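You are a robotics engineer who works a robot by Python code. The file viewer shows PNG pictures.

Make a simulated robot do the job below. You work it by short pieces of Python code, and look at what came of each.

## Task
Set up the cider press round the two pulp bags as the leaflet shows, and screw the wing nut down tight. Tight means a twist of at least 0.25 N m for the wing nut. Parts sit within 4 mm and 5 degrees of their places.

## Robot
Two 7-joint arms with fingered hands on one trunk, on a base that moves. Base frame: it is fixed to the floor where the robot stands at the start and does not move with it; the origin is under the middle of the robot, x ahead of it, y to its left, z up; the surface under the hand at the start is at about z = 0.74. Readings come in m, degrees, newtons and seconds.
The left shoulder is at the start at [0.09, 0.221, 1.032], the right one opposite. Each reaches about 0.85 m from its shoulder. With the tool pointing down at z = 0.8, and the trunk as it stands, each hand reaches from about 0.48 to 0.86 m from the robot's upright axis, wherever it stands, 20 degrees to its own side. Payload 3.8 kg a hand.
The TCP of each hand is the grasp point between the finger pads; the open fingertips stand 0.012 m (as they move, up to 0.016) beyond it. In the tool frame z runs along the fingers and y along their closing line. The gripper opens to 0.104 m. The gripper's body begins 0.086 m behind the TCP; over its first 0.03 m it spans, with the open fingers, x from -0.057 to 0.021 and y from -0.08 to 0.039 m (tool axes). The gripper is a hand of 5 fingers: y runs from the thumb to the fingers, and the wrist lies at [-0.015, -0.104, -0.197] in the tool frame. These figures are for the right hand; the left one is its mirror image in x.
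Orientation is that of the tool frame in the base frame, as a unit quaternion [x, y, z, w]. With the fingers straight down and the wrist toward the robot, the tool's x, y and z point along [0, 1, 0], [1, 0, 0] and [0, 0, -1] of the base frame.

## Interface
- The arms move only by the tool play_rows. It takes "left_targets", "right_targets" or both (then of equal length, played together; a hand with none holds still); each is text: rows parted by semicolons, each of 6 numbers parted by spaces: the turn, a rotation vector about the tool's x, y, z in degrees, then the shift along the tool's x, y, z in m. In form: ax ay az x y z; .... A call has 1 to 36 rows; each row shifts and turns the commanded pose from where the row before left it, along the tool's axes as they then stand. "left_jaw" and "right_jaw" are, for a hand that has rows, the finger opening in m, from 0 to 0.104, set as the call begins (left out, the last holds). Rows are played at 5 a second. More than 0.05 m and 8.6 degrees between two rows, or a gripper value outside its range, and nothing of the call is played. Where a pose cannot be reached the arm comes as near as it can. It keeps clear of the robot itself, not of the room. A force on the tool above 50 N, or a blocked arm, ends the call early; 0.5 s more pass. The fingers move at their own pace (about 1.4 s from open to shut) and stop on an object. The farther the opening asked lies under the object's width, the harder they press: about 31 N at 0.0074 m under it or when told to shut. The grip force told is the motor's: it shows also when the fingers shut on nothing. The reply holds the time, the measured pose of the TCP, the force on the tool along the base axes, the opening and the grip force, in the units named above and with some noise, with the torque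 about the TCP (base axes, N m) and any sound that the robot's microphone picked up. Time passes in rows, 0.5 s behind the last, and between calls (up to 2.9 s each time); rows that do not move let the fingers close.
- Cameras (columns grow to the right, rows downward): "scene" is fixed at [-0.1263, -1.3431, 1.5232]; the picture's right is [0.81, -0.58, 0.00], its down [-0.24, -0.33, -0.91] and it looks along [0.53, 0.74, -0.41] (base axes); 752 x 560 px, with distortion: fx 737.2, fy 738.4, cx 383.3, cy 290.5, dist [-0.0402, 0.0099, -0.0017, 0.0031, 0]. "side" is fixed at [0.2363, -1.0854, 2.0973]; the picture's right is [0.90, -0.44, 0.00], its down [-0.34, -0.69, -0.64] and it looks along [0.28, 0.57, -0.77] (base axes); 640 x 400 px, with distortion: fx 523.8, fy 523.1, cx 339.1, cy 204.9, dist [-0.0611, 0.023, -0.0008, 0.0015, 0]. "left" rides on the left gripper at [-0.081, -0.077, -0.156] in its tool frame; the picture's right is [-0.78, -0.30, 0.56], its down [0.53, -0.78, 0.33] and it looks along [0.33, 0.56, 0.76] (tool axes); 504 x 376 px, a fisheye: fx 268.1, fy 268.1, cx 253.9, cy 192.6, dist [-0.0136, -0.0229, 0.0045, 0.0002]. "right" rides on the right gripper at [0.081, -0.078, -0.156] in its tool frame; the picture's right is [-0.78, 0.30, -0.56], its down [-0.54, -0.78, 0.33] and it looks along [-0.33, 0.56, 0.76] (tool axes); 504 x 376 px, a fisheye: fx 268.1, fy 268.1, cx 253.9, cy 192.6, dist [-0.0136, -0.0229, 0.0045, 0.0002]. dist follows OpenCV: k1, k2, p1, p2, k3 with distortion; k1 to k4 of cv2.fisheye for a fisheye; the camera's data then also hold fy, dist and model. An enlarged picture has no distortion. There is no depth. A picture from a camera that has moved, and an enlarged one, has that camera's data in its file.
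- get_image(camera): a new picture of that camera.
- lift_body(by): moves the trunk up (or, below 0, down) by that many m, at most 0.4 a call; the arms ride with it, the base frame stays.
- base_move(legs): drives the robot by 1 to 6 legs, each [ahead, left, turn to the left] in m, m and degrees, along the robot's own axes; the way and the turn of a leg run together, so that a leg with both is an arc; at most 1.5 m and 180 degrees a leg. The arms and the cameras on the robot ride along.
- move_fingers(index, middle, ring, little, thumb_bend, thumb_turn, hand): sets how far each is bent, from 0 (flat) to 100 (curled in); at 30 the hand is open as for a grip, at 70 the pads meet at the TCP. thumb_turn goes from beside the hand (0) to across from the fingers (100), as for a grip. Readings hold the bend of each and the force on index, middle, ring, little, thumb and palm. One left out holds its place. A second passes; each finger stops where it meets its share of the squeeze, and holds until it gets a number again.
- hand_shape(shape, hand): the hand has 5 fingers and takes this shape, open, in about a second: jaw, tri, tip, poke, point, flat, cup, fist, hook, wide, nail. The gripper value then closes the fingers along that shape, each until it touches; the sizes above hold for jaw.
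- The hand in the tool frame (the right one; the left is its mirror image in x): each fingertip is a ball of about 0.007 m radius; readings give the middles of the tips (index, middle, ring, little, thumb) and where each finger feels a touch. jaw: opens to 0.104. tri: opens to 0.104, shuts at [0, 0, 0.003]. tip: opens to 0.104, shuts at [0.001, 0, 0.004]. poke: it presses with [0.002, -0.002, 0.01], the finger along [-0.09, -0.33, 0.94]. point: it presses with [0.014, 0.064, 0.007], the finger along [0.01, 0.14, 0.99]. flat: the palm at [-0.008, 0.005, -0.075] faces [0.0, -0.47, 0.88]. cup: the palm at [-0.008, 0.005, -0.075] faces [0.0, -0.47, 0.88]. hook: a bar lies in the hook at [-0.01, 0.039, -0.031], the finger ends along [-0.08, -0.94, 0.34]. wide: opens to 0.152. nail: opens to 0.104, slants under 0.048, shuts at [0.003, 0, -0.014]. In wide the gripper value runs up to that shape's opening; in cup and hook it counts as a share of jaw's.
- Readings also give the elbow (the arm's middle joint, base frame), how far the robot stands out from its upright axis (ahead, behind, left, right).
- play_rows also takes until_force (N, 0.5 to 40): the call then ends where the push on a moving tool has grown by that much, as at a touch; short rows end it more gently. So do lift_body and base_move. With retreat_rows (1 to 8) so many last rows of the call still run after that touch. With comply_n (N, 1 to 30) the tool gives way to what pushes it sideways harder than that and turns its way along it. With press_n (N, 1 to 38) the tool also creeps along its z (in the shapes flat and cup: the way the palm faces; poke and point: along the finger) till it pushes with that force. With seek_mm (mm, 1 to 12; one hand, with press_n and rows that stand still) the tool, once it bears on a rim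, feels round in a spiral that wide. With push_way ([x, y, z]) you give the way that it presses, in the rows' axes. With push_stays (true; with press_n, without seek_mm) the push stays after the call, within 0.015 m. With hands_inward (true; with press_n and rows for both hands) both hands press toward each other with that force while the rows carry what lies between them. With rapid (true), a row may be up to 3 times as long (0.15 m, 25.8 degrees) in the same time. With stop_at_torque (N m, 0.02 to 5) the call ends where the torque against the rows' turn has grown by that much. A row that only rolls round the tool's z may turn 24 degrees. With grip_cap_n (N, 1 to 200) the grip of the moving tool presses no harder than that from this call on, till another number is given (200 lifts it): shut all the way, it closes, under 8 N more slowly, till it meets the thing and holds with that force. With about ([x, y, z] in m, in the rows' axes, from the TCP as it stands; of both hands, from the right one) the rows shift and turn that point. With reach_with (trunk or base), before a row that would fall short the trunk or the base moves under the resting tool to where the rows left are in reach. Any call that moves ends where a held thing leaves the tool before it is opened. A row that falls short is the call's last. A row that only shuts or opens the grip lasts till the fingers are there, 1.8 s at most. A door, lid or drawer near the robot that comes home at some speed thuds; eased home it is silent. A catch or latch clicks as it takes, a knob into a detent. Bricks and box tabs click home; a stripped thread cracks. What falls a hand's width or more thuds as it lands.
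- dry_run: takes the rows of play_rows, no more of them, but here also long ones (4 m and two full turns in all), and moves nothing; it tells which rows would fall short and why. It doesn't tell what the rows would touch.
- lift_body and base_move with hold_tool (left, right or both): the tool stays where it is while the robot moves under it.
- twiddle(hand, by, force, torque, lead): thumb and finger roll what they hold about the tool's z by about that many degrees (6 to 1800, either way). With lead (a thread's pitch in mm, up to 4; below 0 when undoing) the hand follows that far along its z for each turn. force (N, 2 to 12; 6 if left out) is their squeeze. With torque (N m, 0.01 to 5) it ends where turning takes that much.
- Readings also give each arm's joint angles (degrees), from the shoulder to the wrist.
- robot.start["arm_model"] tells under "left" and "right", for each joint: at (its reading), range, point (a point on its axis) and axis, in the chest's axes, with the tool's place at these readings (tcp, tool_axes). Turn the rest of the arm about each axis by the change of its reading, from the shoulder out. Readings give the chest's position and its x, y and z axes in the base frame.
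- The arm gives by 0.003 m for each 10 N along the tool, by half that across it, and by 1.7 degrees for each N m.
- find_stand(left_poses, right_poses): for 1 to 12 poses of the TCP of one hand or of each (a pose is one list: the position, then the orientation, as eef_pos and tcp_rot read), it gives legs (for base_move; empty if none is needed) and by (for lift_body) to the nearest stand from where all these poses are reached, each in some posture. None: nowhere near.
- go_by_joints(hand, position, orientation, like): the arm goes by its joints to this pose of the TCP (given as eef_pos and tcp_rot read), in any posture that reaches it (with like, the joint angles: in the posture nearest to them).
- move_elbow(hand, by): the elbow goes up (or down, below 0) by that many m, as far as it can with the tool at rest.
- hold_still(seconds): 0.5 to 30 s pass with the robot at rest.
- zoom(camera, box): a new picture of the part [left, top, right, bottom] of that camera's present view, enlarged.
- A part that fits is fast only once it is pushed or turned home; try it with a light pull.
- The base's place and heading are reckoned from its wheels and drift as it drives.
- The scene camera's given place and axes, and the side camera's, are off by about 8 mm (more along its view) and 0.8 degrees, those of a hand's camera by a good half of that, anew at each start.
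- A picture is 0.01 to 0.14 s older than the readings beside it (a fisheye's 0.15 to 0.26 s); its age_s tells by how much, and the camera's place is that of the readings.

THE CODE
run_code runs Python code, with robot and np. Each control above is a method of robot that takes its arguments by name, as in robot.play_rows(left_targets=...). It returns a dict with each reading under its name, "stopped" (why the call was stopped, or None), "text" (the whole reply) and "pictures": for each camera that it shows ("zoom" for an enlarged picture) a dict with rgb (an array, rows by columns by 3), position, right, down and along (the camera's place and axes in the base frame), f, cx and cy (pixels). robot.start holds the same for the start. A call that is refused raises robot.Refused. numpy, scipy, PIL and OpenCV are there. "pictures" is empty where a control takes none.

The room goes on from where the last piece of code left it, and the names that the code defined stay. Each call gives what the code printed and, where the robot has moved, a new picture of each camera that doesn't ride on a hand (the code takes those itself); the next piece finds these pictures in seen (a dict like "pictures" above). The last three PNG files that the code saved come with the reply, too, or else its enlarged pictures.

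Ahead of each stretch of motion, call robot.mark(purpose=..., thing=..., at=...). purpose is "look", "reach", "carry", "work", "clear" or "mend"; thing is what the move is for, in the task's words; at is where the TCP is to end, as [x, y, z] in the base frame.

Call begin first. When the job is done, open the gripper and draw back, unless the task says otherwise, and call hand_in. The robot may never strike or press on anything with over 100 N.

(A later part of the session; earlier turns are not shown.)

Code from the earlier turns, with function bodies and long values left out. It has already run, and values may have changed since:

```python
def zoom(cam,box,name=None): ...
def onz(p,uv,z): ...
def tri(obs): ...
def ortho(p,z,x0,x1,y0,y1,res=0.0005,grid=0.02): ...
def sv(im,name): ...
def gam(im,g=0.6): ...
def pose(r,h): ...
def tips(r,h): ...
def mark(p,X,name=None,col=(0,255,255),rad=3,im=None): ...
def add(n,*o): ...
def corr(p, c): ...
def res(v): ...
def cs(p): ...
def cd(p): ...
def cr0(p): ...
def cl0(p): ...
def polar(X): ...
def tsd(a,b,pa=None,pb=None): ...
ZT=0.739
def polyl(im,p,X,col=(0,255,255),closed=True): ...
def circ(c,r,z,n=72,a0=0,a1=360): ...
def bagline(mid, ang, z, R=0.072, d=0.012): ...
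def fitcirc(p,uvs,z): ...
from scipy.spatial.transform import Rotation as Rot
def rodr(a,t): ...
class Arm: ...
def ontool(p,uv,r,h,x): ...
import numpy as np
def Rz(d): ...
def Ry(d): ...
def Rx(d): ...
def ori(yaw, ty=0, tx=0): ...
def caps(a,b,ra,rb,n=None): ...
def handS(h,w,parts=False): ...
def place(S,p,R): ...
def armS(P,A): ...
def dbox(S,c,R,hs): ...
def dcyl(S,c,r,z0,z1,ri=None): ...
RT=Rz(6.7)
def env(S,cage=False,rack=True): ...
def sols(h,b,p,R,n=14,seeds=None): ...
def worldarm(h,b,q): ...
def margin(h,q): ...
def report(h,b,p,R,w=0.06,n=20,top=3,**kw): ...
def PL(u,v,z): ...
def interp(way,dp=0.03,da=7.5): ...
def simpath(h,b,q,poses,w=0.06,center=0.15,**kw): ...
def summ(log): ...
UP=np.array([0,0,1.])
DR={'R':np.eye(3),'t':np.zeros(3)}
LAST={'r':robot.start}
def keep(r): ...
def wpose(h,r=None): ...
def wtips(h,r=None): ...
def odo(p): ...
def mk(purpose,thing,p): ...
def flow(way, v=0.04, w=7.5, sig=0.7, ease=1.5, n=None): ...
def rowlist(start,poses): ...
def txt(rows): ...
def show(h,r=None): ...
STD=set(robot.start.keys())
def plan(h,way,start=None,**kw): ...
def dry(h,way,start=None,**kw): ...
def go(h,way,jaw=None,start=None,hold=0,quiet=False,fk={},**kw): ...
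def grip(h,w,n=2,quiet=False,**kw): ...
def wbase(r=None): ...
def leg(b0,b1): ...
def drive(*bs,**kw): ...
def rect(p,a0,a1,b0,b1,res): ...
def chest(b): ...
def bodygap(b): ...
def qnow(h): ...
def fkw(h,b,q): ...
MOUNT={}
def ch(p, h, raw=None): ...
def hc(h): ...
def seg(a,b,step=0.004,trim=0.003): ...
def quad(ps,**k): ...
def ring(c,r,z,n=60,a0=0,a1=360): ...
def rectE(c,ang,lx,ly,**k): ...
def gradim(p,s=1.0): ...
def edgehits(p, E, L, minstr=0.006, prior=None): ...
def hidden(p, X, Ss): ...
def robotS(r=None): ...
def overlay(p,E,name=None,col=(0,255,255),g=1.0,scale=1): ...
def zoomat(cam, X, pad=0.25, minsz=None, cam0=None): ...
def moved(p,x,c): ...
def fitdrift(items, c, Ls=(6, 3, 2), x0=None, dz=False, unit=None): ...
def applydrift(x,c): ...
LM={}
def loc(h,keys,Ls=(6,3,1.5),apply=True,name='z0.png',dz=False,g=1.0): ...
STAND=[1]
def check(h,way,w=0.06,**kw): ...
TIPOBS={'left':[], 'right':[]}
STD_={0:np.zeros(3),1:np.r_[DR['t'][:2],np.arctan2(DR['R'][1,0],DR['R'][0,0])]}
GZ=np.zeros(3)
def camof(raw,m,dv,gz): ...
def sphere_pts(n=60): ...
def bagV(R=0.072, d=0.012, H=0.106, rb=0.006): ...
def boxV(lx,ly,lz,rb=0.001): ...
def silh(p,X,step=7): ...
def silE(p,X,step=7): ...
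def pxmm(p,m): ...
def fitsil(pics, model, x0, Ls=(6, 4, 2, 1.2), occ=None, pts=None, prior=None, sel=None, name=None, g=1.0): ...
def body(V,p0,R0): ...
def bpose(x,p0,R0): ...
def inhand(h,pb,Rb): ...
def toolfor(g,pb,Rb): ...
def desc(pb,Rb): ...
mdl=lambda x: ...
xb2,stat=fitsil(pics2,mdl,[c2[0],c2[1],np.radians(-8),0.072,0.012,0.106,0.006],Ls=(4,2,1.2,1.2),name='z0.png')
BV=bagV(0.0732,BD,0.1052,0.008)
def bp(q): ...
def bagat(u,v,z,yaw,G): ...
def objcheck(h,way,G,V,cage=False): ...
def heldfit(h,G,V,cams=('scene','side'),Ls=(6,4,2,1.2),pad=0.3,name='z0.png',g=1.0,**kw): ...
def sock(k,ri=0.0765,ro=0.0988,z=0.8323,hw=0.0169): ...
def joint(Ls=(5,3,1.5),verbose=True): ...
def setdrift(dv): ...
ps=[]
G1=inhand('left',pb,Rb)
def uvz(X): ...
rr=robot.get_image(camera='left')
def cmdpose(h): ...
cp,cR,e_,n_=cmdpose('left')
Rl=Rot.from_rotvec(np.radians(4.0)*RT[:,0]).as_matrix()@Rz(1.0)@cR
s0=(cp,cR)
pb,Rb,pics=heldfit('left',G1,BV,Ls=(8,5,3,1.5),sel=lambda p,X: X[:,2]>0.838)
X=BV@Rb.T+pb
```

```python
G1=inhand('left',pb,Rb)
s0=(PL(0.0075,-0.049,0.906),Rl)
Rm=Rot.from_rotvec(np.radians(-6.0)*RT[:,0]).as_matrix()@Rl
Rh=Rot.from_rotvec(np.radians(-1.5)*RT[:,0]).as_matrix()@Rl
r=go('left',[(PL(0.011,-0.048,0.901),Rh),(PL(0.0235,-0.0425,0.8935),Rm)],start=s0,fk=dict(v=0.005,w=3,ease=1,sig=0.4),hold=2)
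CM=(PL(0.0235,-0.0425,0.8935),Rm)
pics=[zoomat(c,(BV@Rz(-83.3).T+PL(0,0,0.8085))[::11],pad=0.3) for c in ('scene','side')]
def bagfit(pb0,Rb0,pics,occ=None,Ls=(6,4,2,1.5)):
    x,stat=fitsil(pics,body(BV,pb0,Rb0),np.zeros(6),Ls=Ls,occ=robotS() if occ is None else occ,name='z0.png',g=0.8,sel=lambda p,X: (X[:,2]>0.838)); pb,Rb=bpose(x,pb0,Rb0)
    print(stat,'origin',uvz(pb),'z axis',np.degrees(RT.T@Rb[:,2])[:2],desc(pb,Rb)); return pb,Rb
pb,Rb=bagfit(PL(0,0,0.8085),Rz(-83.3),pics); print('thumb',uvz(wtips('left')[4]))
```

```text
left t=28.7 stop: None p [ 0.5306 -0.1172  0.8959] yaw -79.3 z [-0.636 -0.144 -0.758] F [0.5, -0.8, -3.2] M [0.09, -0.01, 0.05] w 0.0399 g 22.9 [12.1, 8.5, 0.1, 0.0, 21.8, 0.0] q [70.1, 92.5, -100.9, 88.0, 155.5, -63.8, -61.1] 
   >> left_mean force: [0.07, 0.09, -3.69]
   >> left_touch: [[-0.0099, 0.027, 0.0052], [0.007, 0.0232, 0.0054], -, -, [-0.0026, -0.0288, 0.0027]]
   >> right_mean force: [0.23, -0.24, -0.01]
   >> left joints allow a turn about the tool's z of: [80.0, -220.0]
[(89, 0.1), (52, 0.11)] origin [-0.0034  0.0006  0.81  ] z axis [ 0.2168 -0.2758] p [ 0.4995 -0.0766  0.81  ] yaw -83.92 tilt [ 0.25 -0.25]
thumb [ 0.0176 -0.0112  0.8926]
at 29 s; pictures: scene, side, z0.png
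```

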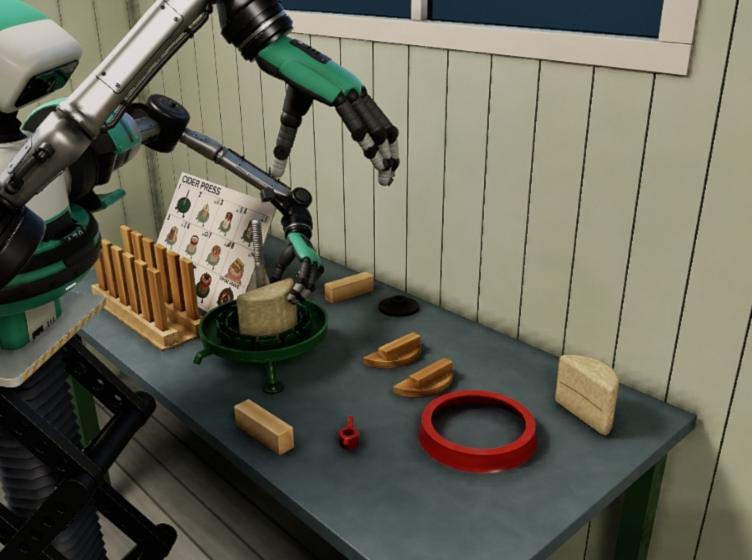

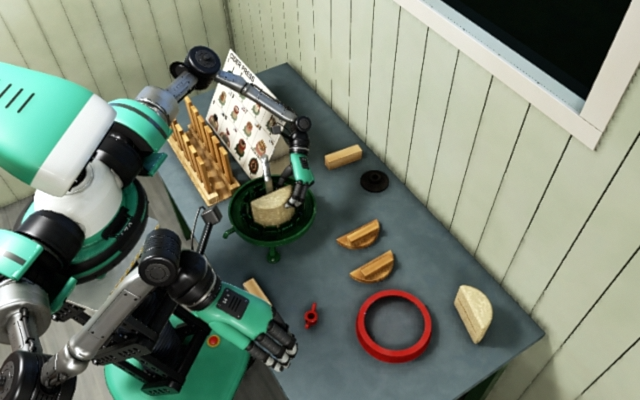

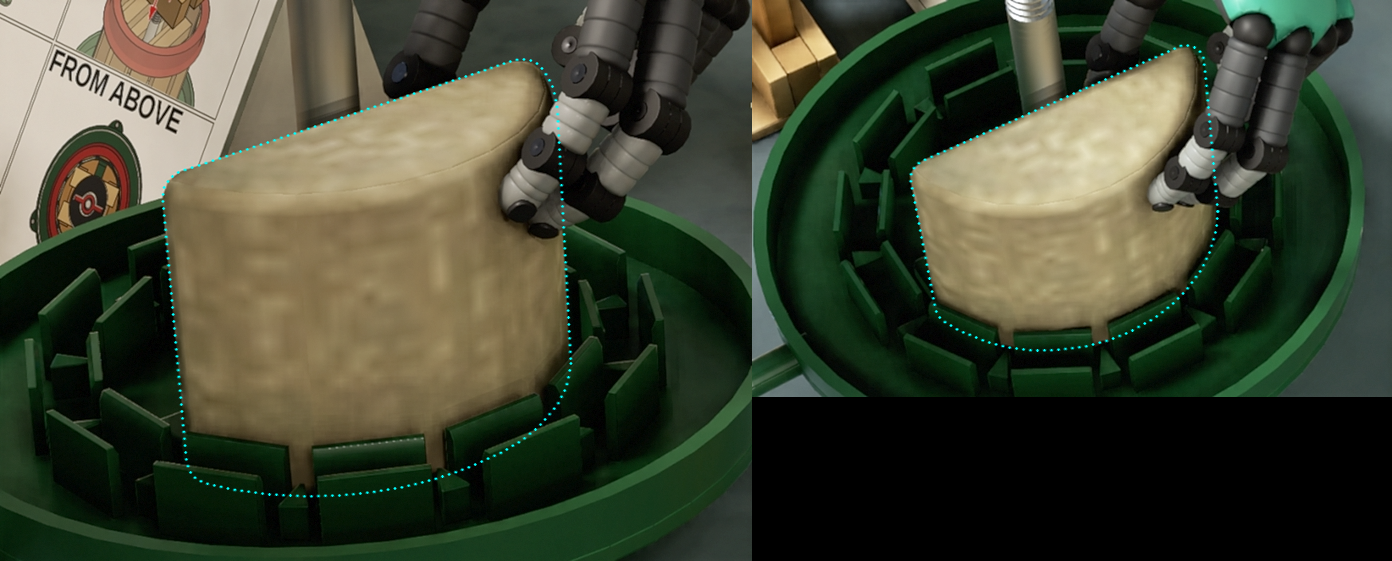

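```python
mk('carry','pulp bag',PL(0.027,-0.043,0.893))
r=go('left',[(CM[0]+0.0036*RT[:,0],Rm),(CM[0]+0.0036*RT[:,0]-0.0012*UP,Rm)],start=CM,fk=dict(v=0.003,ease=0.5,sig=0.2),hold=2)
CM=(CM[0]+0.0036*RT[:,0]-0.0012*UP,Rm)
pics=[zoomat(c,(BV@Rz(-83.3).T+PL(0,0,0.8085))[::11],pad=0.3) for c in ('scene','side')]
pb,Rb=bagfit(pb,Rb,pics); print('thumb',uvz(wtips('left')[4]))
```

```text
left t=29.8 stop: None p [ 0.5333 -0.1159  0.8946] yaw -79.2 z [-0.636 -0.145 -0.758] F [-2.2, 0.6, 0.1] M [-0.02, -0.01, 0.0] w 0.0406 g 23.7 [11.8, 7.5, 0.0, 0.1, 22.2, 0.1] q [70.0, 91.9, -100.8, 86.9, 155.8, -64.3, -61.3] 
   >> left_mean force: [-1.9, -0.11, 0.12]
   >> left_touch: [[-0.0098, 0.0271, 0.005], [0.0079, 0.0223, 0.0051], -, -, [-0.0013, -0.0282, 0.0039]]
   >> right_mean force: [-0.17, -0.27, 0.15]
   >> left joints allow a turn about the tool's z of: [70.0, -220.0]
[(89, 0.1), (51, 0.08)] origin [-0.      0.0008  0.8101] z axis [ 0.1512 -0.4832] p [ 0.5028 -0.076   0.8101] yaw -84.07 tilt [ 0.21 -0.46]
thumb [ 0.0204 -0.0101  0.8913]
at 30 s; pictures: scene, side, z0.png
```

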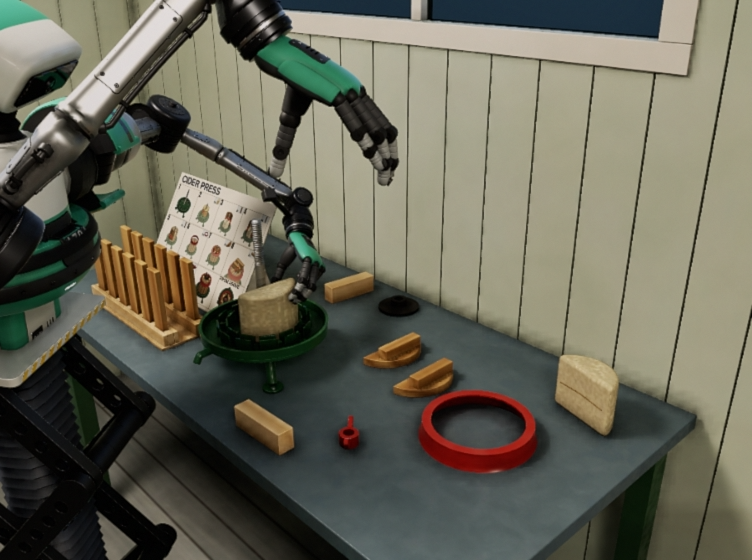

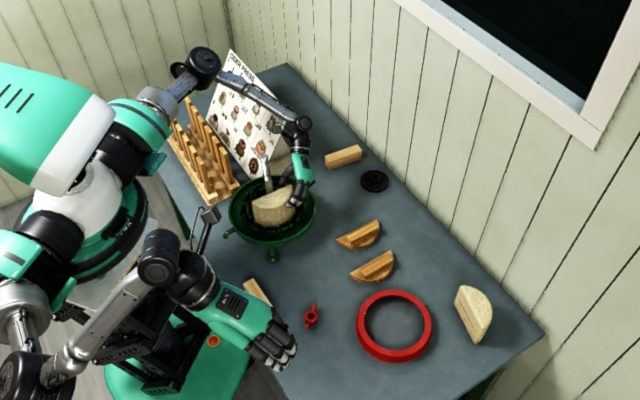

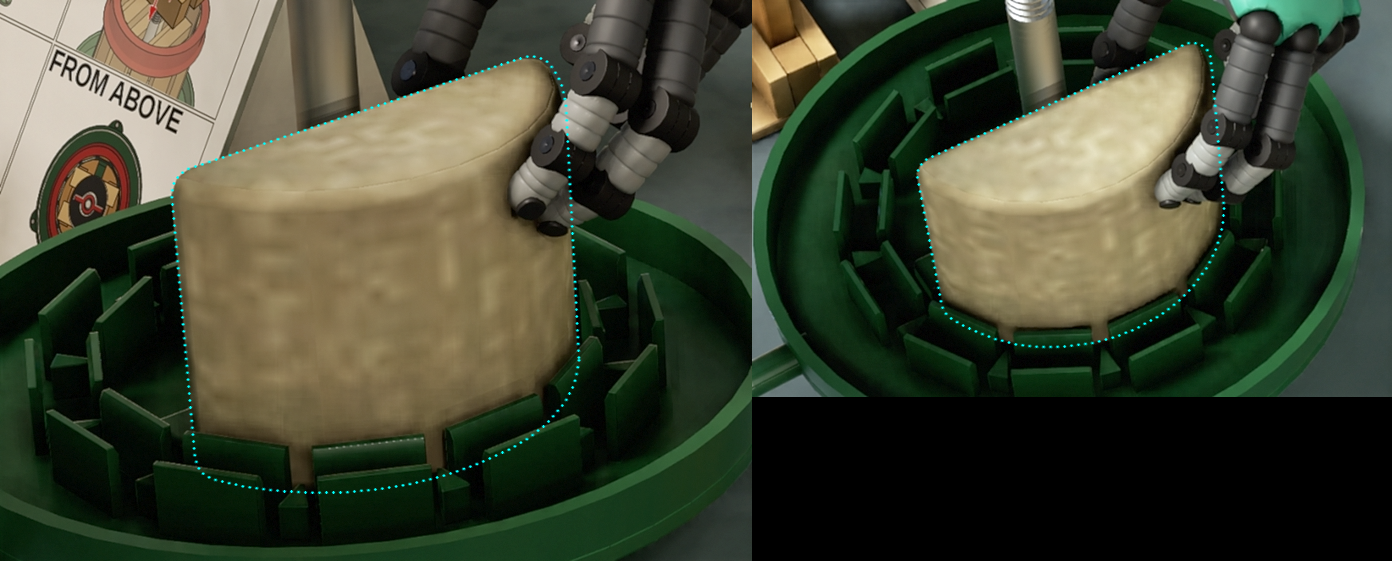

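```python
ZF=0.810
park=(np.array([0.60,-0.09,1.16]),ori(-70,-8))
mk('clear','pulp bag',park[0])
r=grip('left',0.066,n=2)
r=go('left',[(CM[0]-0.02*Rm[:,2]+0.004*UP,Rm,0.015),(CM[0]-0.06*Rm[:,2]+0.02*UP,Rm,0.03),park],start=CM)
pics=[zoomat(c,(BV@Rz(-83.3).T+PL(0,0,0.8085))[::11],pad=0.3) for c in ('scene','side')]
pb,Rb=bagfit(pb,Rb,pics); BAG1=(pb,Rb)
B2p=np.array([xb2[0],xb2[1],ZT])+Rz(-8.1)@[0.0008,0,0]; B2R=Rz(-8.1)
def grasp2(L,s=0.0235,D=0.029,yaw=0): return B2p+B2R@[0.0425,s,0.105-D], ori(-8.1+yaw,-L)
for L in (28,32,36,40):
    p,R=grasp2(L); G=(R.T@(B2p-p),R.T@B2R); pf,Rf=bagat(0,0,ZF,96.7,G); S=handS('right',0.056,True)
    print(L,{k:round(env(place(v,pf,Rf))['spindle'],4) for k,v in S.items()},{k:round(x_,3) for k,x_ in env(place(handS('right',0.056),pf,Rf)).items()})
p3,R3=grasp2(35); G=(R3.T@(B2p-p3),R3.T@B2R); pf,Rf=bagat(0,0,ZF,96.7,G)
for b in [(0.06,-0.35,50,0.18),(0.06,-0.38,40,0.18),(0.07,-0.40,50,0.18),(0.075,-0.42,60,0.18)]:
    q=qnow('right'); p,R=fkw('right',b,q)
    lg=simpath('right',b,q,interp([(p,R),(p3-0.1*R3[:,2]+0.05*UP,R3),(p3,R3)]))
    lg2=simpath('right',b,lg[-1][4],interp([(p3,R3),(p3+[-0.03,0,0.14],R3),(np.array([0.70,-0.2,0.98]),ori(50,-35)),(pf+[0.05,0.05,0.08],Rf),(pf+[0,0.01,0.05],Rf),(pf,Rf)]))
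    print(b,'gap %.3f'%bodygap(b)); print('  ',summ(lg),np.round(lg[-1][5],2)); print('  ',summ(lg2),np.round(lg2[-1][5],2))
```

```text
left t=33.0 stop: None p [ 0.535  -0.1139  0.8948] yaw -79.2 z [-0.636 -0.145 -0.758] F [0.5, -0.6, 1.0] M [0.0, 0.03, 0.02] w 0.0666 g 0.0 [0.0, 0.0, 0.4, 0.0, 0.1, 0.0] q [69.9, 92.1, -100.6, 87.0, 155.7, -64.4, -61.3] 
   >> left_mean force: [0.43, -0.28, -0.78]
   >> left_touch: [-, -, [0.0211, -0.0058, -0.0353], -, -]
   >> right_mean force: [0.17, -0.09, 0.03]
   >> left joints allow a turn about the tool's z of: [80.0, -220.0]
left t=35.5 stop: None p [ 0.5992 -0.0913  1.1616] yaw -70.1 z [-0.128 -0.046 -0.991] F [1.1, 0.5, 0.5] M [-0.01, 0.02, 0.01] w 0.0665 g 0.0 [0.1, 0.0, 0.0, 0.1, 0.0, 0.0] q [82.7, 109.0, -60.3, 105.4, 121.3, -77.0, -23.5] 
   >> left joints allow a turn about the tool's z of: [70.0, -100.0]
[(124, 0.08), (80, 0.2)] origin [ 0.0004 -0.0016  0.8095] z axis [0.6647 0.7703] p [ 0.5035 -0.0784  0.8095] yaw -84.49 tilt [0.57 0.84]
28 {'index': np.float64(0.0645), 'middle': np.float64(0.0609), 'ring': np.float64(0.0569), 'little': np.float64(0.0458), 'thumb': np.float64(0.0053), 'palm': np.float64(0.0131), 'flange': np.float64(0.0315), 'cam': np.float64(0.1471)} {'spindle': np.float64(0.005), 'base': np.float64(0.04), 'leaflet': np.float64(0.124), 'rack': np.float64(0.115), 'wall': np.float64(0.441), 'table': np.float64(0.133)}
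32 {'index': np.float64(0.0644), 'middle': np.float64(0.0609), 'ring': np.float64(0.0578), 'little': np.float64(0.0481), 'thumb': np.float64(0.0052), 'palm': np.float64(0.0213), 'flange': np.float64(0.0402), 'cam': np.float64(0.154)} {'spindle': np.float64(0.005), 'base': np.float64(0.04), 'leaflet': np.float64(0.125), 'rack': np.float64(0.115), 'wall': np.float64(0.443), 'table': np.float64(0.133)}
36 {'index': np.float64(0.0642), 'middle': np.float64(0.061), 'ring': np.float64(0.0584), 'little': np.float64(0.0509), 'thumb': np.float64(0.005), 'palm': np.float64(0.0293), 'flange': np.float64(0.0487), 'cam': np.float64(0.1601)} {'spindle': np.float64(0.005), 'base': np.float64(0.04), 'leaflet': np.float64(0.127), 'rack': np.float64(0.115), 'wall': np.float64(0.446), 'table': np.float64(0.133)}
40 {'index': np.float64(0.0641), 'middle': np.float64(0.061), 'ring': np.float64(0.0589), 'little': np.float64(0.0535), 'thumb': np.float64(0.0048), 'palm': np.float64(0.0369), 'flange': np.float64(0.0569), 'cam': np.float64(0.1655)} {'spindle': np.float64(0.005), 'base': np.float64(0.04), 'leaflet': np.float64(0.128), 'rack': np.float64(0.115), 'wall': np.float64(0.448), 'table': np.float64(0.133)}
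(0.06, -0.35, 50, 0.18) gap 0.019
   err 0.000 marg 14 clear wall 0.153 @23/29 end [  60.   69.  -95.   41. -130.   49. -128.] [ 0.52 -0.56  1.15]
   err 0.000 marg 1 clear spindle 0.065 @28/35 end [  77.   46. -102.  114. -163.   59. -144.] [ 0.53 -0.43  1.16]
(0.06, -0.38, 40, 0.18) gap 0.027
   err 0.000 marg 13 clear wall 0.154 @20/26 end [  67.   42. -101.   15. -124.   47. -139.] [ 0.49 -0.53  1.12]
   err 0.000 marg 9 clear spindle 0.064 @29/35 end [  90.   24. -115.   99. -155.   50. -139.] [ 0.5  -0.43  1.2 ]
(0.07, -0.4, 50, 0.18) gap 0.016
   err 0.000 marg 14 clear wall 0.152 @22/28 end [  64.   68.  -98.   48. -133.   55. -123.] [ 0.53 -0.6   1.16]
   err 0.000 marg 6 clear spindle 0.064 @29/35 end [  84.   35. -109.  104. -158.   57. -139.] [ 0.53 -0.42  1.18]
(0.075, -0.42, 60, 0.18) gap 0.016
   err 0.000 marg 12 clear wall 0.151 @24/30 end [  53.   82.  -93.   59. -131.   55. -115.] [ 0.55 -0.61  1.18]
   err 0.000 marg 2 clear spindle 0.065 @28/35 end [  73.   47.  -96.  109. -162.   63. -143.] [ 0.55 -0.42  1.15]
at 35 s; pictures: scene, side, z0.png
```

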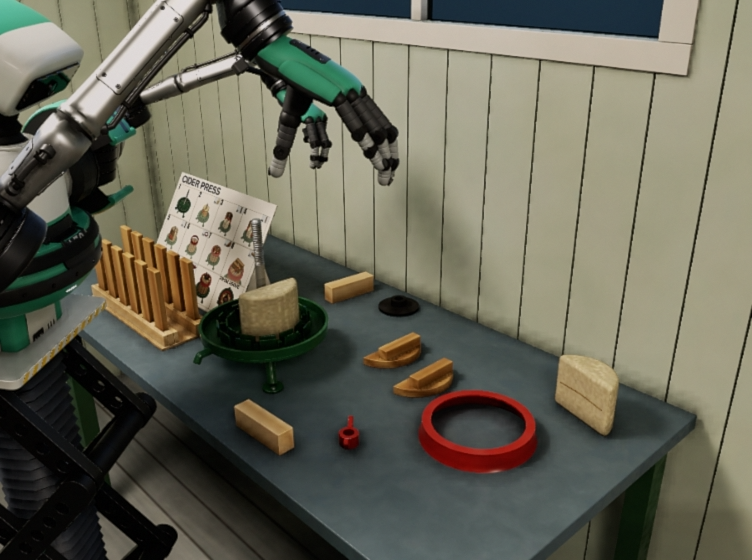

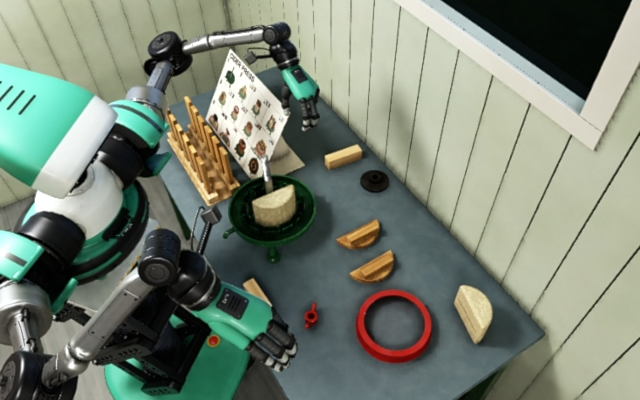

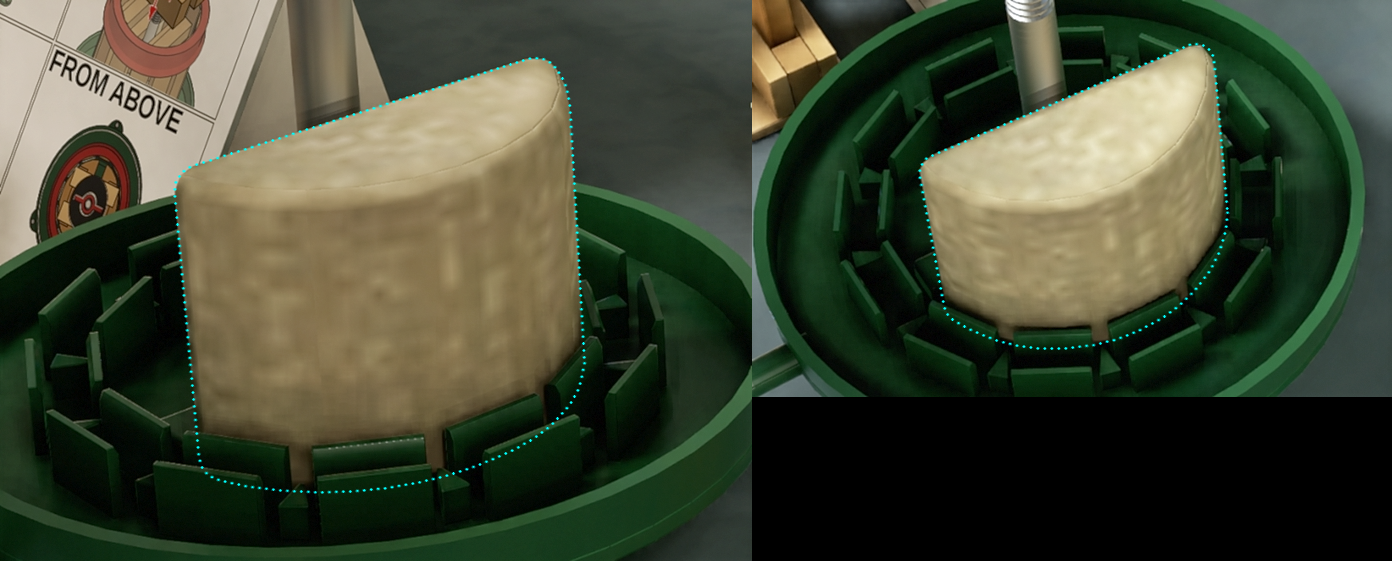

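```python
p3,R3=grasp2(29,s=0.0205,D=0.028,yaw=-6); G=(R3.T@(B2p-p3),R3.T@B2R); pf,Rf=bagat(0,0,ZF,96.7,G)
S=handS('right',0.056,True); print({k:round(env(place(v,pf,Rf))['spindle'],4) for k,v in S.items()})
print((np.array([[0.006,0.032,0.004],[-0.011,0.034,0.004],[-0.027,0.035,0],[-0.042,0.035,-0.013],[0,-0.034,0.003]])@R3.T+p3-B2p)@B2R)
for b in [(0.055,-0.37,42,0.18),(0.06,-0.40,42,0.18),(0.065,-0.44,42,0.18),(0.06,-0.40,48,0.18)]:
    q=qnow('right'); p,R=fkw('right',b,q)
    lg=simpath('right',b,q,interp([(p,R),(p3-0.1*R3[:,2]+0.05*UP,R3),(p3,R3)]))
    lg2=simpath('right',b,lg[-1][4],interp([(p3,R3),(p3+[-0.03,0,0.14],R3),(np.array([0.70,-0.2,0.98]),ori(50,-29)),(np.array([0.6,0.0,0.98]),Rf),(pf+[0,0.01,0.05],Rf),(pf,Rf)]))
    print(b,'gap %.3f'%bodygap(b)); print('  ',summ(lg),np.round(lg[-1][5],2)); print('  ',summ(lg2),np.round(lg2[-1][5],2))
```

```text
{'index': np.float64(0.0627), 'middle': np.float64(0.0588), 'ring': np.float64(0.0552), 'little': np.float64(0.0445), 'thumb': np.float64(0.0059), 'palm': np.float64(0.0161), 'flange': np.float64(0.0356), 'cam': np.float64(0.1507)}
[[ 0.0747  0.0204  0.0706]
 [ 0.0751  0.0054  0.0788]
 [ 0.0748 -0.0066  0.0901]
 [ 0.0741 -0.0134  0.1087]
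 [ 0.0085  0.0226  0.0744]]
(0.055, -0.37, 42, 0.18) gap 0.029
   err 0.002 marg 9 clear wall 0.147 @21/27 end [  66.   44.  -96.   11. -119.   46. -141.] [ 0.5  -0.52  1.12]
   err 0.000 marg 1 clear spindle 0.056 @28/35 end [  88.   30. -110.  100. -150.   52. -139.] [ 0.5  -0.43  1.19]
(0.06, -0.4, 42, 0.18) gap 0.028
   err 0.000 marg 16 clear wall 0.146 @20/26 end [  68.   46.  -99.   21. -122.   51. -133.] [ 0.5  -0.56  1.13]
   err 0.000 marg 1 clear spindle 0.056 @28/35 end [  90.   23. -112.   94. -147.   50. -138.] [ 0.5  -0.43  1.2 ]
(0.065, -0.44, 42, 0.18) gap 0.028
   err 0.000 marg 16 clear wall 0.145 @19/25 end [  70.   44. -101.   23. -124.   55. -129.] [ 0.51 -0.58  1.13]
   err 0.000 marg 0 clear spindle 0.056 @28/35 end [  94.   13. -118.   84. -140.   46. -135.] [ 0.48 -0.42  1.22]
(0.06, -0.4, 48, 0.18) gap 0.026
   err 0.000 marg 15 clear wall 0.145 @22/28 end [  65.   62.  -97.   37. -126.   53. -125.] [ 0.52 -0.58  1.15]
   err 0.000 marg 3 clear spindle 0.056 @28/35 end [  85.   33. -107.  100. -150.   55. -138.] [ 0.51 -0.43  1.18]
at 35 s; pictures: none, as the robot has not moved
```

```python
mk('reach','pulp bag',p3)
r=drive((0.058,-0.40,47.5)); STAND[0]=2; STD_[2]=STD_[1].copy()
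show('right'); show('left')
Rh_=hc('right'); Lh=hc('left')
allE=np.vstack([LM[k] for k in ('A','B','P1','P2','hoop','washer','nut','sock')])
sv(overlay(ch(Rh_,'right'),allE,scale=2),'r0.png'); sv(overlay(ch(Lh,'left'),allE,scale=2),'l0.png')
```

```text
[[0.0268, -0.2501, 91.56]] None [ 0.0659 -0.4068 46.8436]
right t=39.9 stop: None p [ 0.588  -0.1431  1.326 ] yaw 46.9 z [ 0.005  0.002 -1.   ] F [0.4, -0.6, 0.0] M [-0.03, -0.04, -0.02] w 0.1037 g 0.1 [0.0, 0.0, 0.0, 0.0, 0.1, 0.0] q [111.1, 39.6, -62.1, 80.5, -107.7, 101.6, -144.8] 
   >> cut short: leg 1
left t=39.9 stop: None p [-0.0366  0.1656  1.1592] yaw 21.1 z [ 0.05  -0.132 -0.99 ] F [0.6, -0.8, 0.7] M [0.04, 0.02, 0.01] w 0.0665 g 0.0 [0.0, 0.0, 0.0, 0.0, 0.0, 0.0] q [82.7, 109.1, -60.3, 105.4, 121.3, -77.1, -23.5] 
   >> cut short: leg 1
at 40 s; pictures: scene, side, r0.png, l0.png
```

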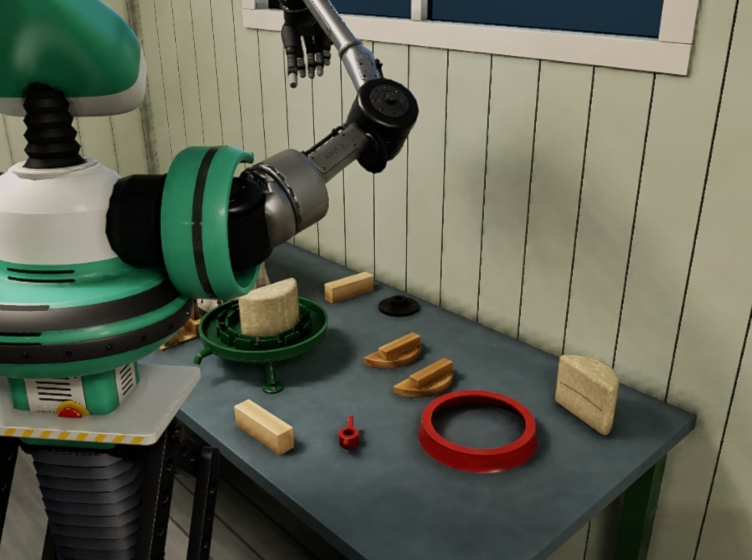

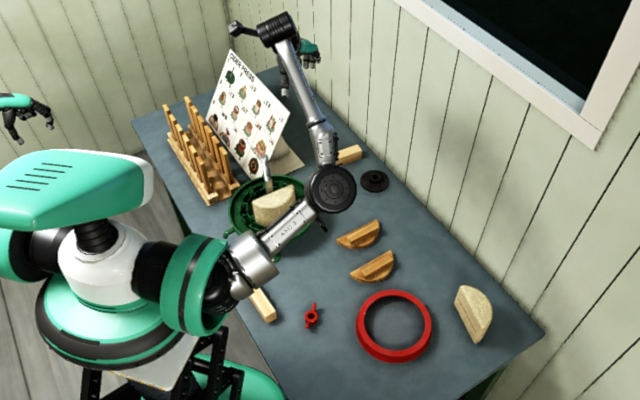

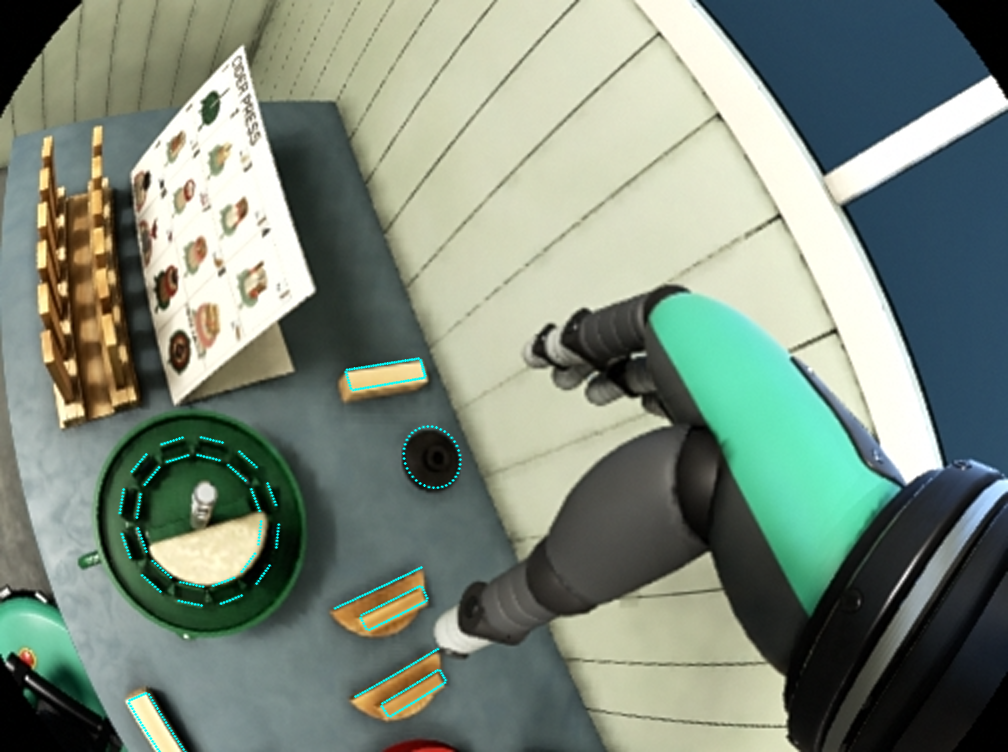

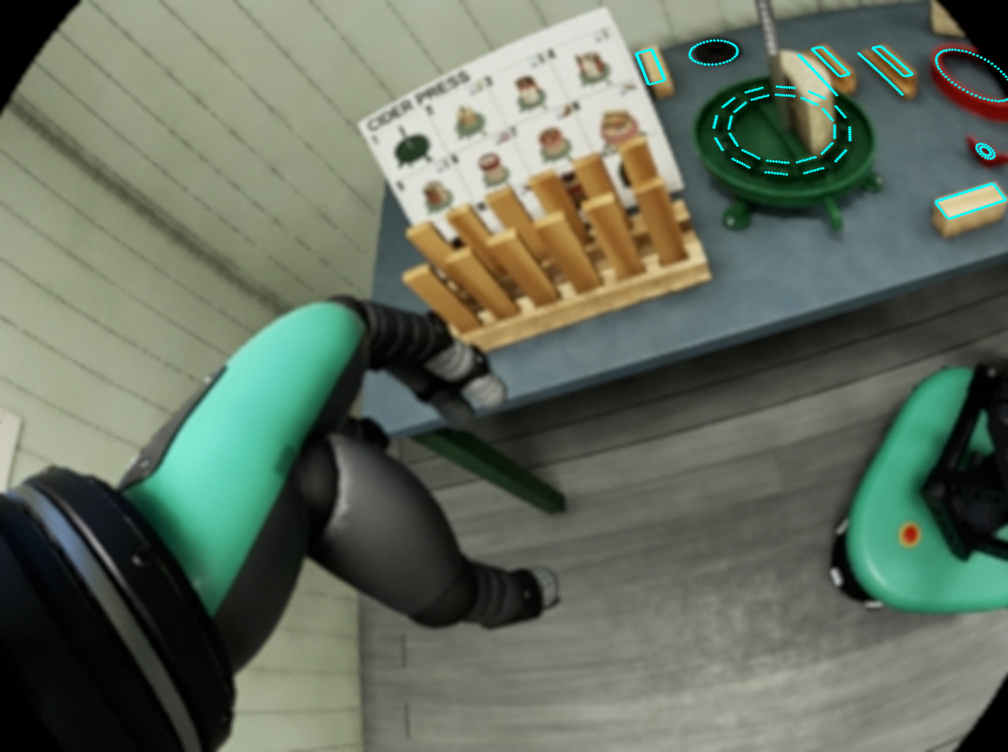

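```python
print([ln for ln in LAST['r']['text'].split('\n') if ln.split(':')[0] not in STD], {k:LAST['r'][k] for k in LAST['r'] if k not in STD})
sockL=np.vstack([sock(k) for k in (1,2,3,4,5,6)])
x=loc('right',['A','B','P1','P2','washer',sockL],apply=False,g=0.8)
zt=zoom('right',[200,150,310,350]); TT=np.array(LAST['r']['right_fingertips']); mark(ch(zt,'right'),wtips('right'),'z1.png',rad=10)
x=loc('left',['A','B',sockL,'hoop'],apply=False,name=None)
M,gz,Dv=joint((4,2,1.5)); MOUNT.update(M); STD_.update(Dv); GZ[:]=gz; setdrift(Dv[2])
```

```text
['cut short: leg 1'] {'cut short': 'leg 1'}
drift mm [1.01 4.28] deg 0.852 [] (433, 0.30628140881316795, 0.7390300230946882)
drift mm [-7.   -4.34] deg 0.961 [] (259, 0.5592303325364293, 0.6293436293436293)
left [ 0.3264  0.3789 -0.1041] [ 0.3144  0.4819 -5.0299]
right [-0.3701 -0.2729  0.0316] [-2.7293 -7.0583 -2.5073]
gz -2.2594772521555515 [-0.1006 -0.0979] {0: (array([-0.9,  0.8]), np.float64(0.006)), 1: (array([1.6, 7.3]), np.float64(-0.572)), 2: (array([0.8, 5.9]), np.float64(-0.178))}
noise [[0.02, -0.02, 0.01], [0.03, 0.03, -0.0], [0.0, 0.06, 0.0], [-0.0, 0.0, -0.0], [0.01, -0.06, -0.02], [-0.03, 0.02, -0.01], [-0.04, -0.02, 0.0]]
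[('r', 0, 0.41), ('r', 0, 0.17), ('r', 0, 0.22), ('l', 0, 0.82), ('l', 0, 0.34), ('l', 0, 0.4), ('l', 1, 0.55), ('l', 1, 0.67), ('l', 1, 0.44), ('l', 1, 0.6), ('l', 1, 0.28), ('l', 1, 0.6), ('l', 1, 0.79), ('l', 1, 0.14), ('l', 1, 0.45), ('l', 1, 0.66), ('l', 1, 0.67), ('r', 2, 0.63), ('r', 2, 0.35), ('r', 2, 1.22), ('r', 2, 0.94), ('r', 2, 0.87), ('r', 2, 0.45), ('l', 2, 1.04), ('l', 2, 0.28), ('l', 2, 0.64), ('l', 2, 1.89)]
pt [0.0902 0.1166]
tip [ 0.8398 -0.3659]
tip [0.4211 0.0026]
tip [-1.5268 -0.3338]
at 40 s; pictures: z0.png, z1.png
```

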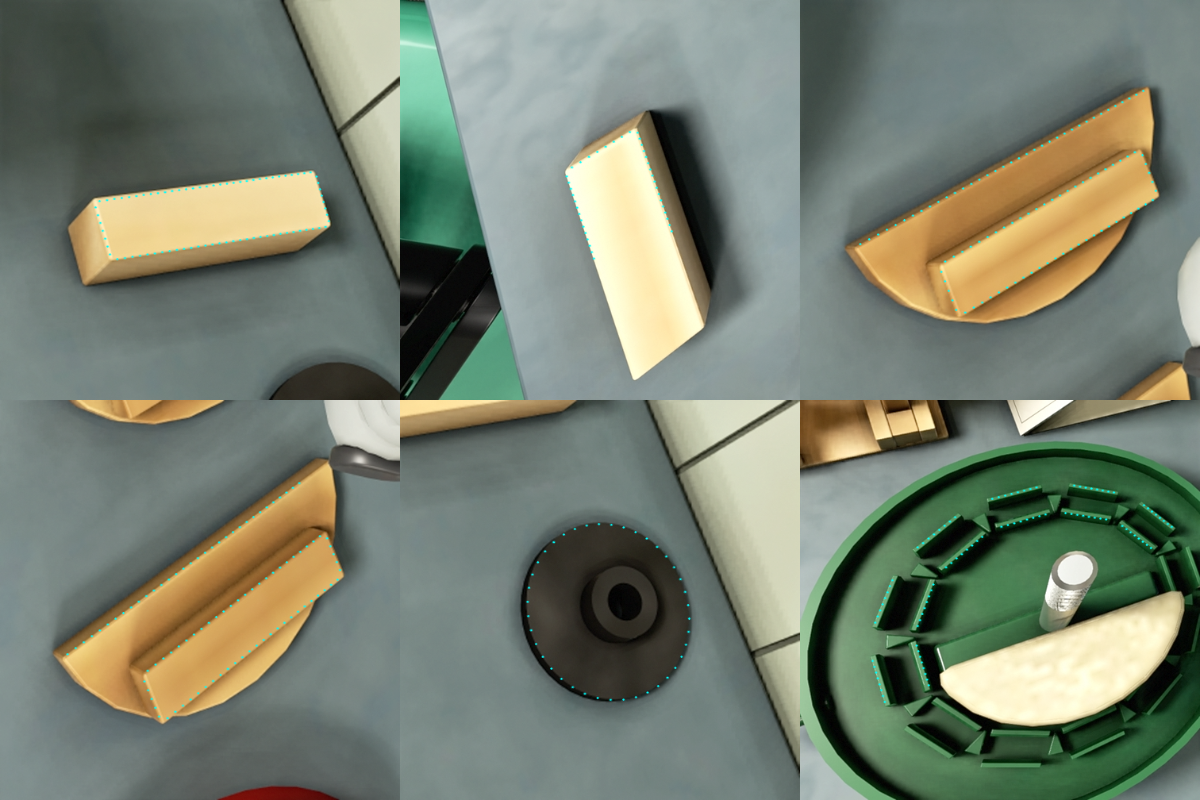

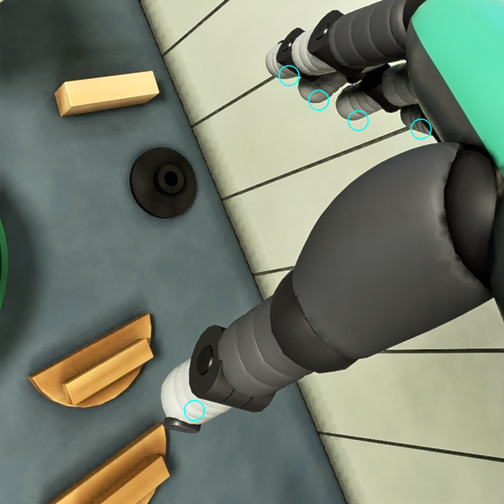

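```python
Pq,Rq=pose(LAST['r'],'right')
for j,uv in ((0,(283,61)),(1,(314,86)),(2,(354,104)),(4,(187,401))): TIPOBS['right'].append((zt,uv,Pq+Rq@TT[j]))
M,gz,Dv=joint((2,1.5)); MOUNT.update(M); STD_.update(Dv); GZ[:]=gz; setdrift(Dv[2])
pre3=p3-0.03*R3[:,2]+0.04*UP
way=[(pre3+[-0.03,0.08,0.10],ori(0,-24)),(pre3,R3)]
check('right',way+[(p3,R3)],0.085)
w1=toolfor(G,np.array([0.79,-0.58,0.86]),Rz(-5)); w2=toolfor(G,np.array([0.69,-0.2,0.88]),Rz(50)); w3=bagat(0.07,0.055,0.875,88,G); w4=bagat(0,0.009,0.855,96.7,G)
dry('right',way+[(p3,R3),(p3+0.06*UP,R3),w1,w2,w3,w4,(pf,Rf)])
sv(np.zeros((8,8,3),np.uint8),'z0.png')
```

```text
left [ 0.32    0.4638 -0.0394] [ 0.3678  0.5307 -4.9893]
right [ 0.0248 -0.4626  0.2869] [-0.7668  0.6693 -1.4291]
gz -1.4694819238584549 [-0.1073 -0.1403] {0: (array([-0.1,  0.9]), np.float64(0.079)), 1: (array([1.9, 7. ]), np.float64(-0.522)), 2: (array([0.8, 8. ]), np.float64(-0.172))}
noise [[0.04, -0.02, -0.0], [0.02, 0.04, 0.01], [0.02, 0.06, -0.0], [-0.0, 0.01, -0.0], [-0.01, -0.07, -0.01], [-0.02, 0.01, -0.0], [-0.02, -0.01, -0.01]]
[('r', 0, 0.56), ('r', 0, 0.32), ('r', 0, 0.54), ('l', 0, 0.85), ('l', 0, 0.33), ('l', 0, 0.4), ('l', 1, 0.25), ('l', 1, 0.66), ('l', 1, 0.57), ('l', 1, 0.51), ('l', 1, 0.25), ('l', 1, 0.58), ('l', 1, 0.14), ('l', 1, 0.17), ('l', 1, 0.5), ('l', 1, 0.66), ('l', 1, 0.66), ('r', 2, 0.47), ('r', 2, 0.82), ('r', 2, 0.11), ('r', 2, 0.98), ('r', 2, 0.71), ('r', 2, 0.45), ('l', 2, 1.16), ('l', 2, 0.36), ('l', 2, 0.66), ('l', 2, 1.72)]
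pt [0.1692 0.1052]
tip [ 0.5065 -0.4224]
tip [ 0.0947 -0.0373]
tip [-1.7725 -0.4192]
tip [0.1961 0.7252]
tip [-0.0193  0.7038]
tip [-0.0397  1.399 ]
tip [-0.0643 -1.0287]
arm err 0.000 marg 17 clear wall 0.158 @19/22 end [  65.   63.  -96.   42. -129.   56. -123.] [ 0.53 -0.6   1.15]
hand {'spindle': 0.268, 'base': 0.348, 'leaflet': 0.373, 'rack': 0.485, 'wall': 0.083, 'table': 0.063} 22 rows
26 every row is in reach
right fingertips at the last pose, as now bent (base frame): [[0.471, 0.014, 0.884], [0.487, 0.015, 0.891], [0.5, 0.015, 0.903], [0.504, 0.013, 0.927], [0.478, -0.103, 0.887]]
at 40 s; pictures: scene, side, z0.png
```

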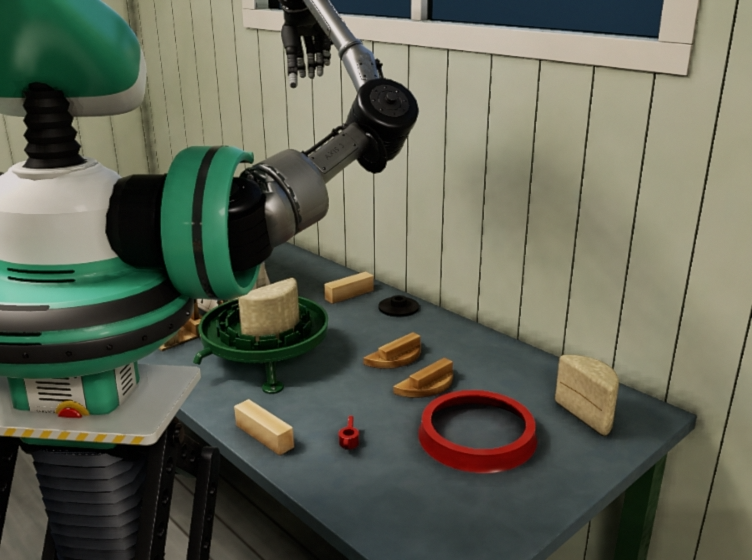

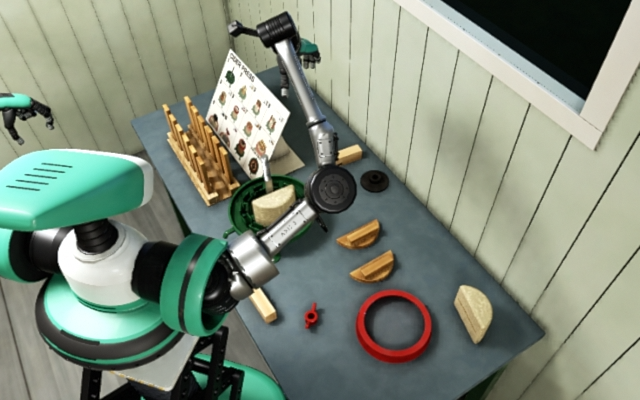

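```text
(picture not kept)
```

```python
CMD={}
def cget(h):
    if CMD.get(h) is None:
        p,R,e,n=cmdpose(h); CMD[h]=(DR['R'].T@(p-DR['t']),DR['R'].T@R)
    p,R=CMD[h]; return DR['R']@p+DR['t'],DR['R']@R
def cset(h,p,R): CMD[h]=(DR['R'].T@(p-DR['t']),DR['R'].T@R)
def mv(h,way,**kw):
    r=go(h,way,start=cget(h),**kw)
    if r['stopped'] or 'short' in r['text'] or any(k in kw for k in ('press_n','comply_n','seek_mm')): CMD[h]=None
    else: cset(h,way[-1][0],way[-1][1])
    return r
mk('reach','pulp bag',p3)
r=mv('right',way,jaw=0.084); print(pre3,r['right_elbow'])
T=wtips('right')
a=zoomat('scene',np.vstack([T,[p3-0.04*UP]]),pad=0.6); mark(a,T,'z0.png',rad=8)
b_=zoomat('side',np.vstack([T,[p3-0.04*UP]]),pad=0.6); mark(b_,T,'z1.png',rad=8)
zt=zoom('right',[130,140,340,350]); q=ch(zt,'right'); im=overlay(q,silE(q,BV@B2R.T+B2p)[0]); mark(q,T,'z2.png',rad=8,im=im)
```

```text
right t=44.4 stop: None p [ 0.8877 -0.6074  0.8798] yaw -14.1 z [-0.12  -0.474 -0.872] F [-0.2, 0.2, -0.4] M [-0.02, 0.04, 0.02] w 0.0841 g 0.0 [0.0, 0.0, 0.1, 0.0, 0.0, 0.0] q [70.9, 68.9, -88.9, 50.4, -132.6, 64.8, -128.0] 
   >> right joints allow a turn about the tool's z of: [30.0, -30.0]
[ 0.8872 -0.6077  0.8822] [0.5239, -0.623, 1.172]
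at 44 s; pictures: scene, side, z0.png, z1.png, z2.png
```

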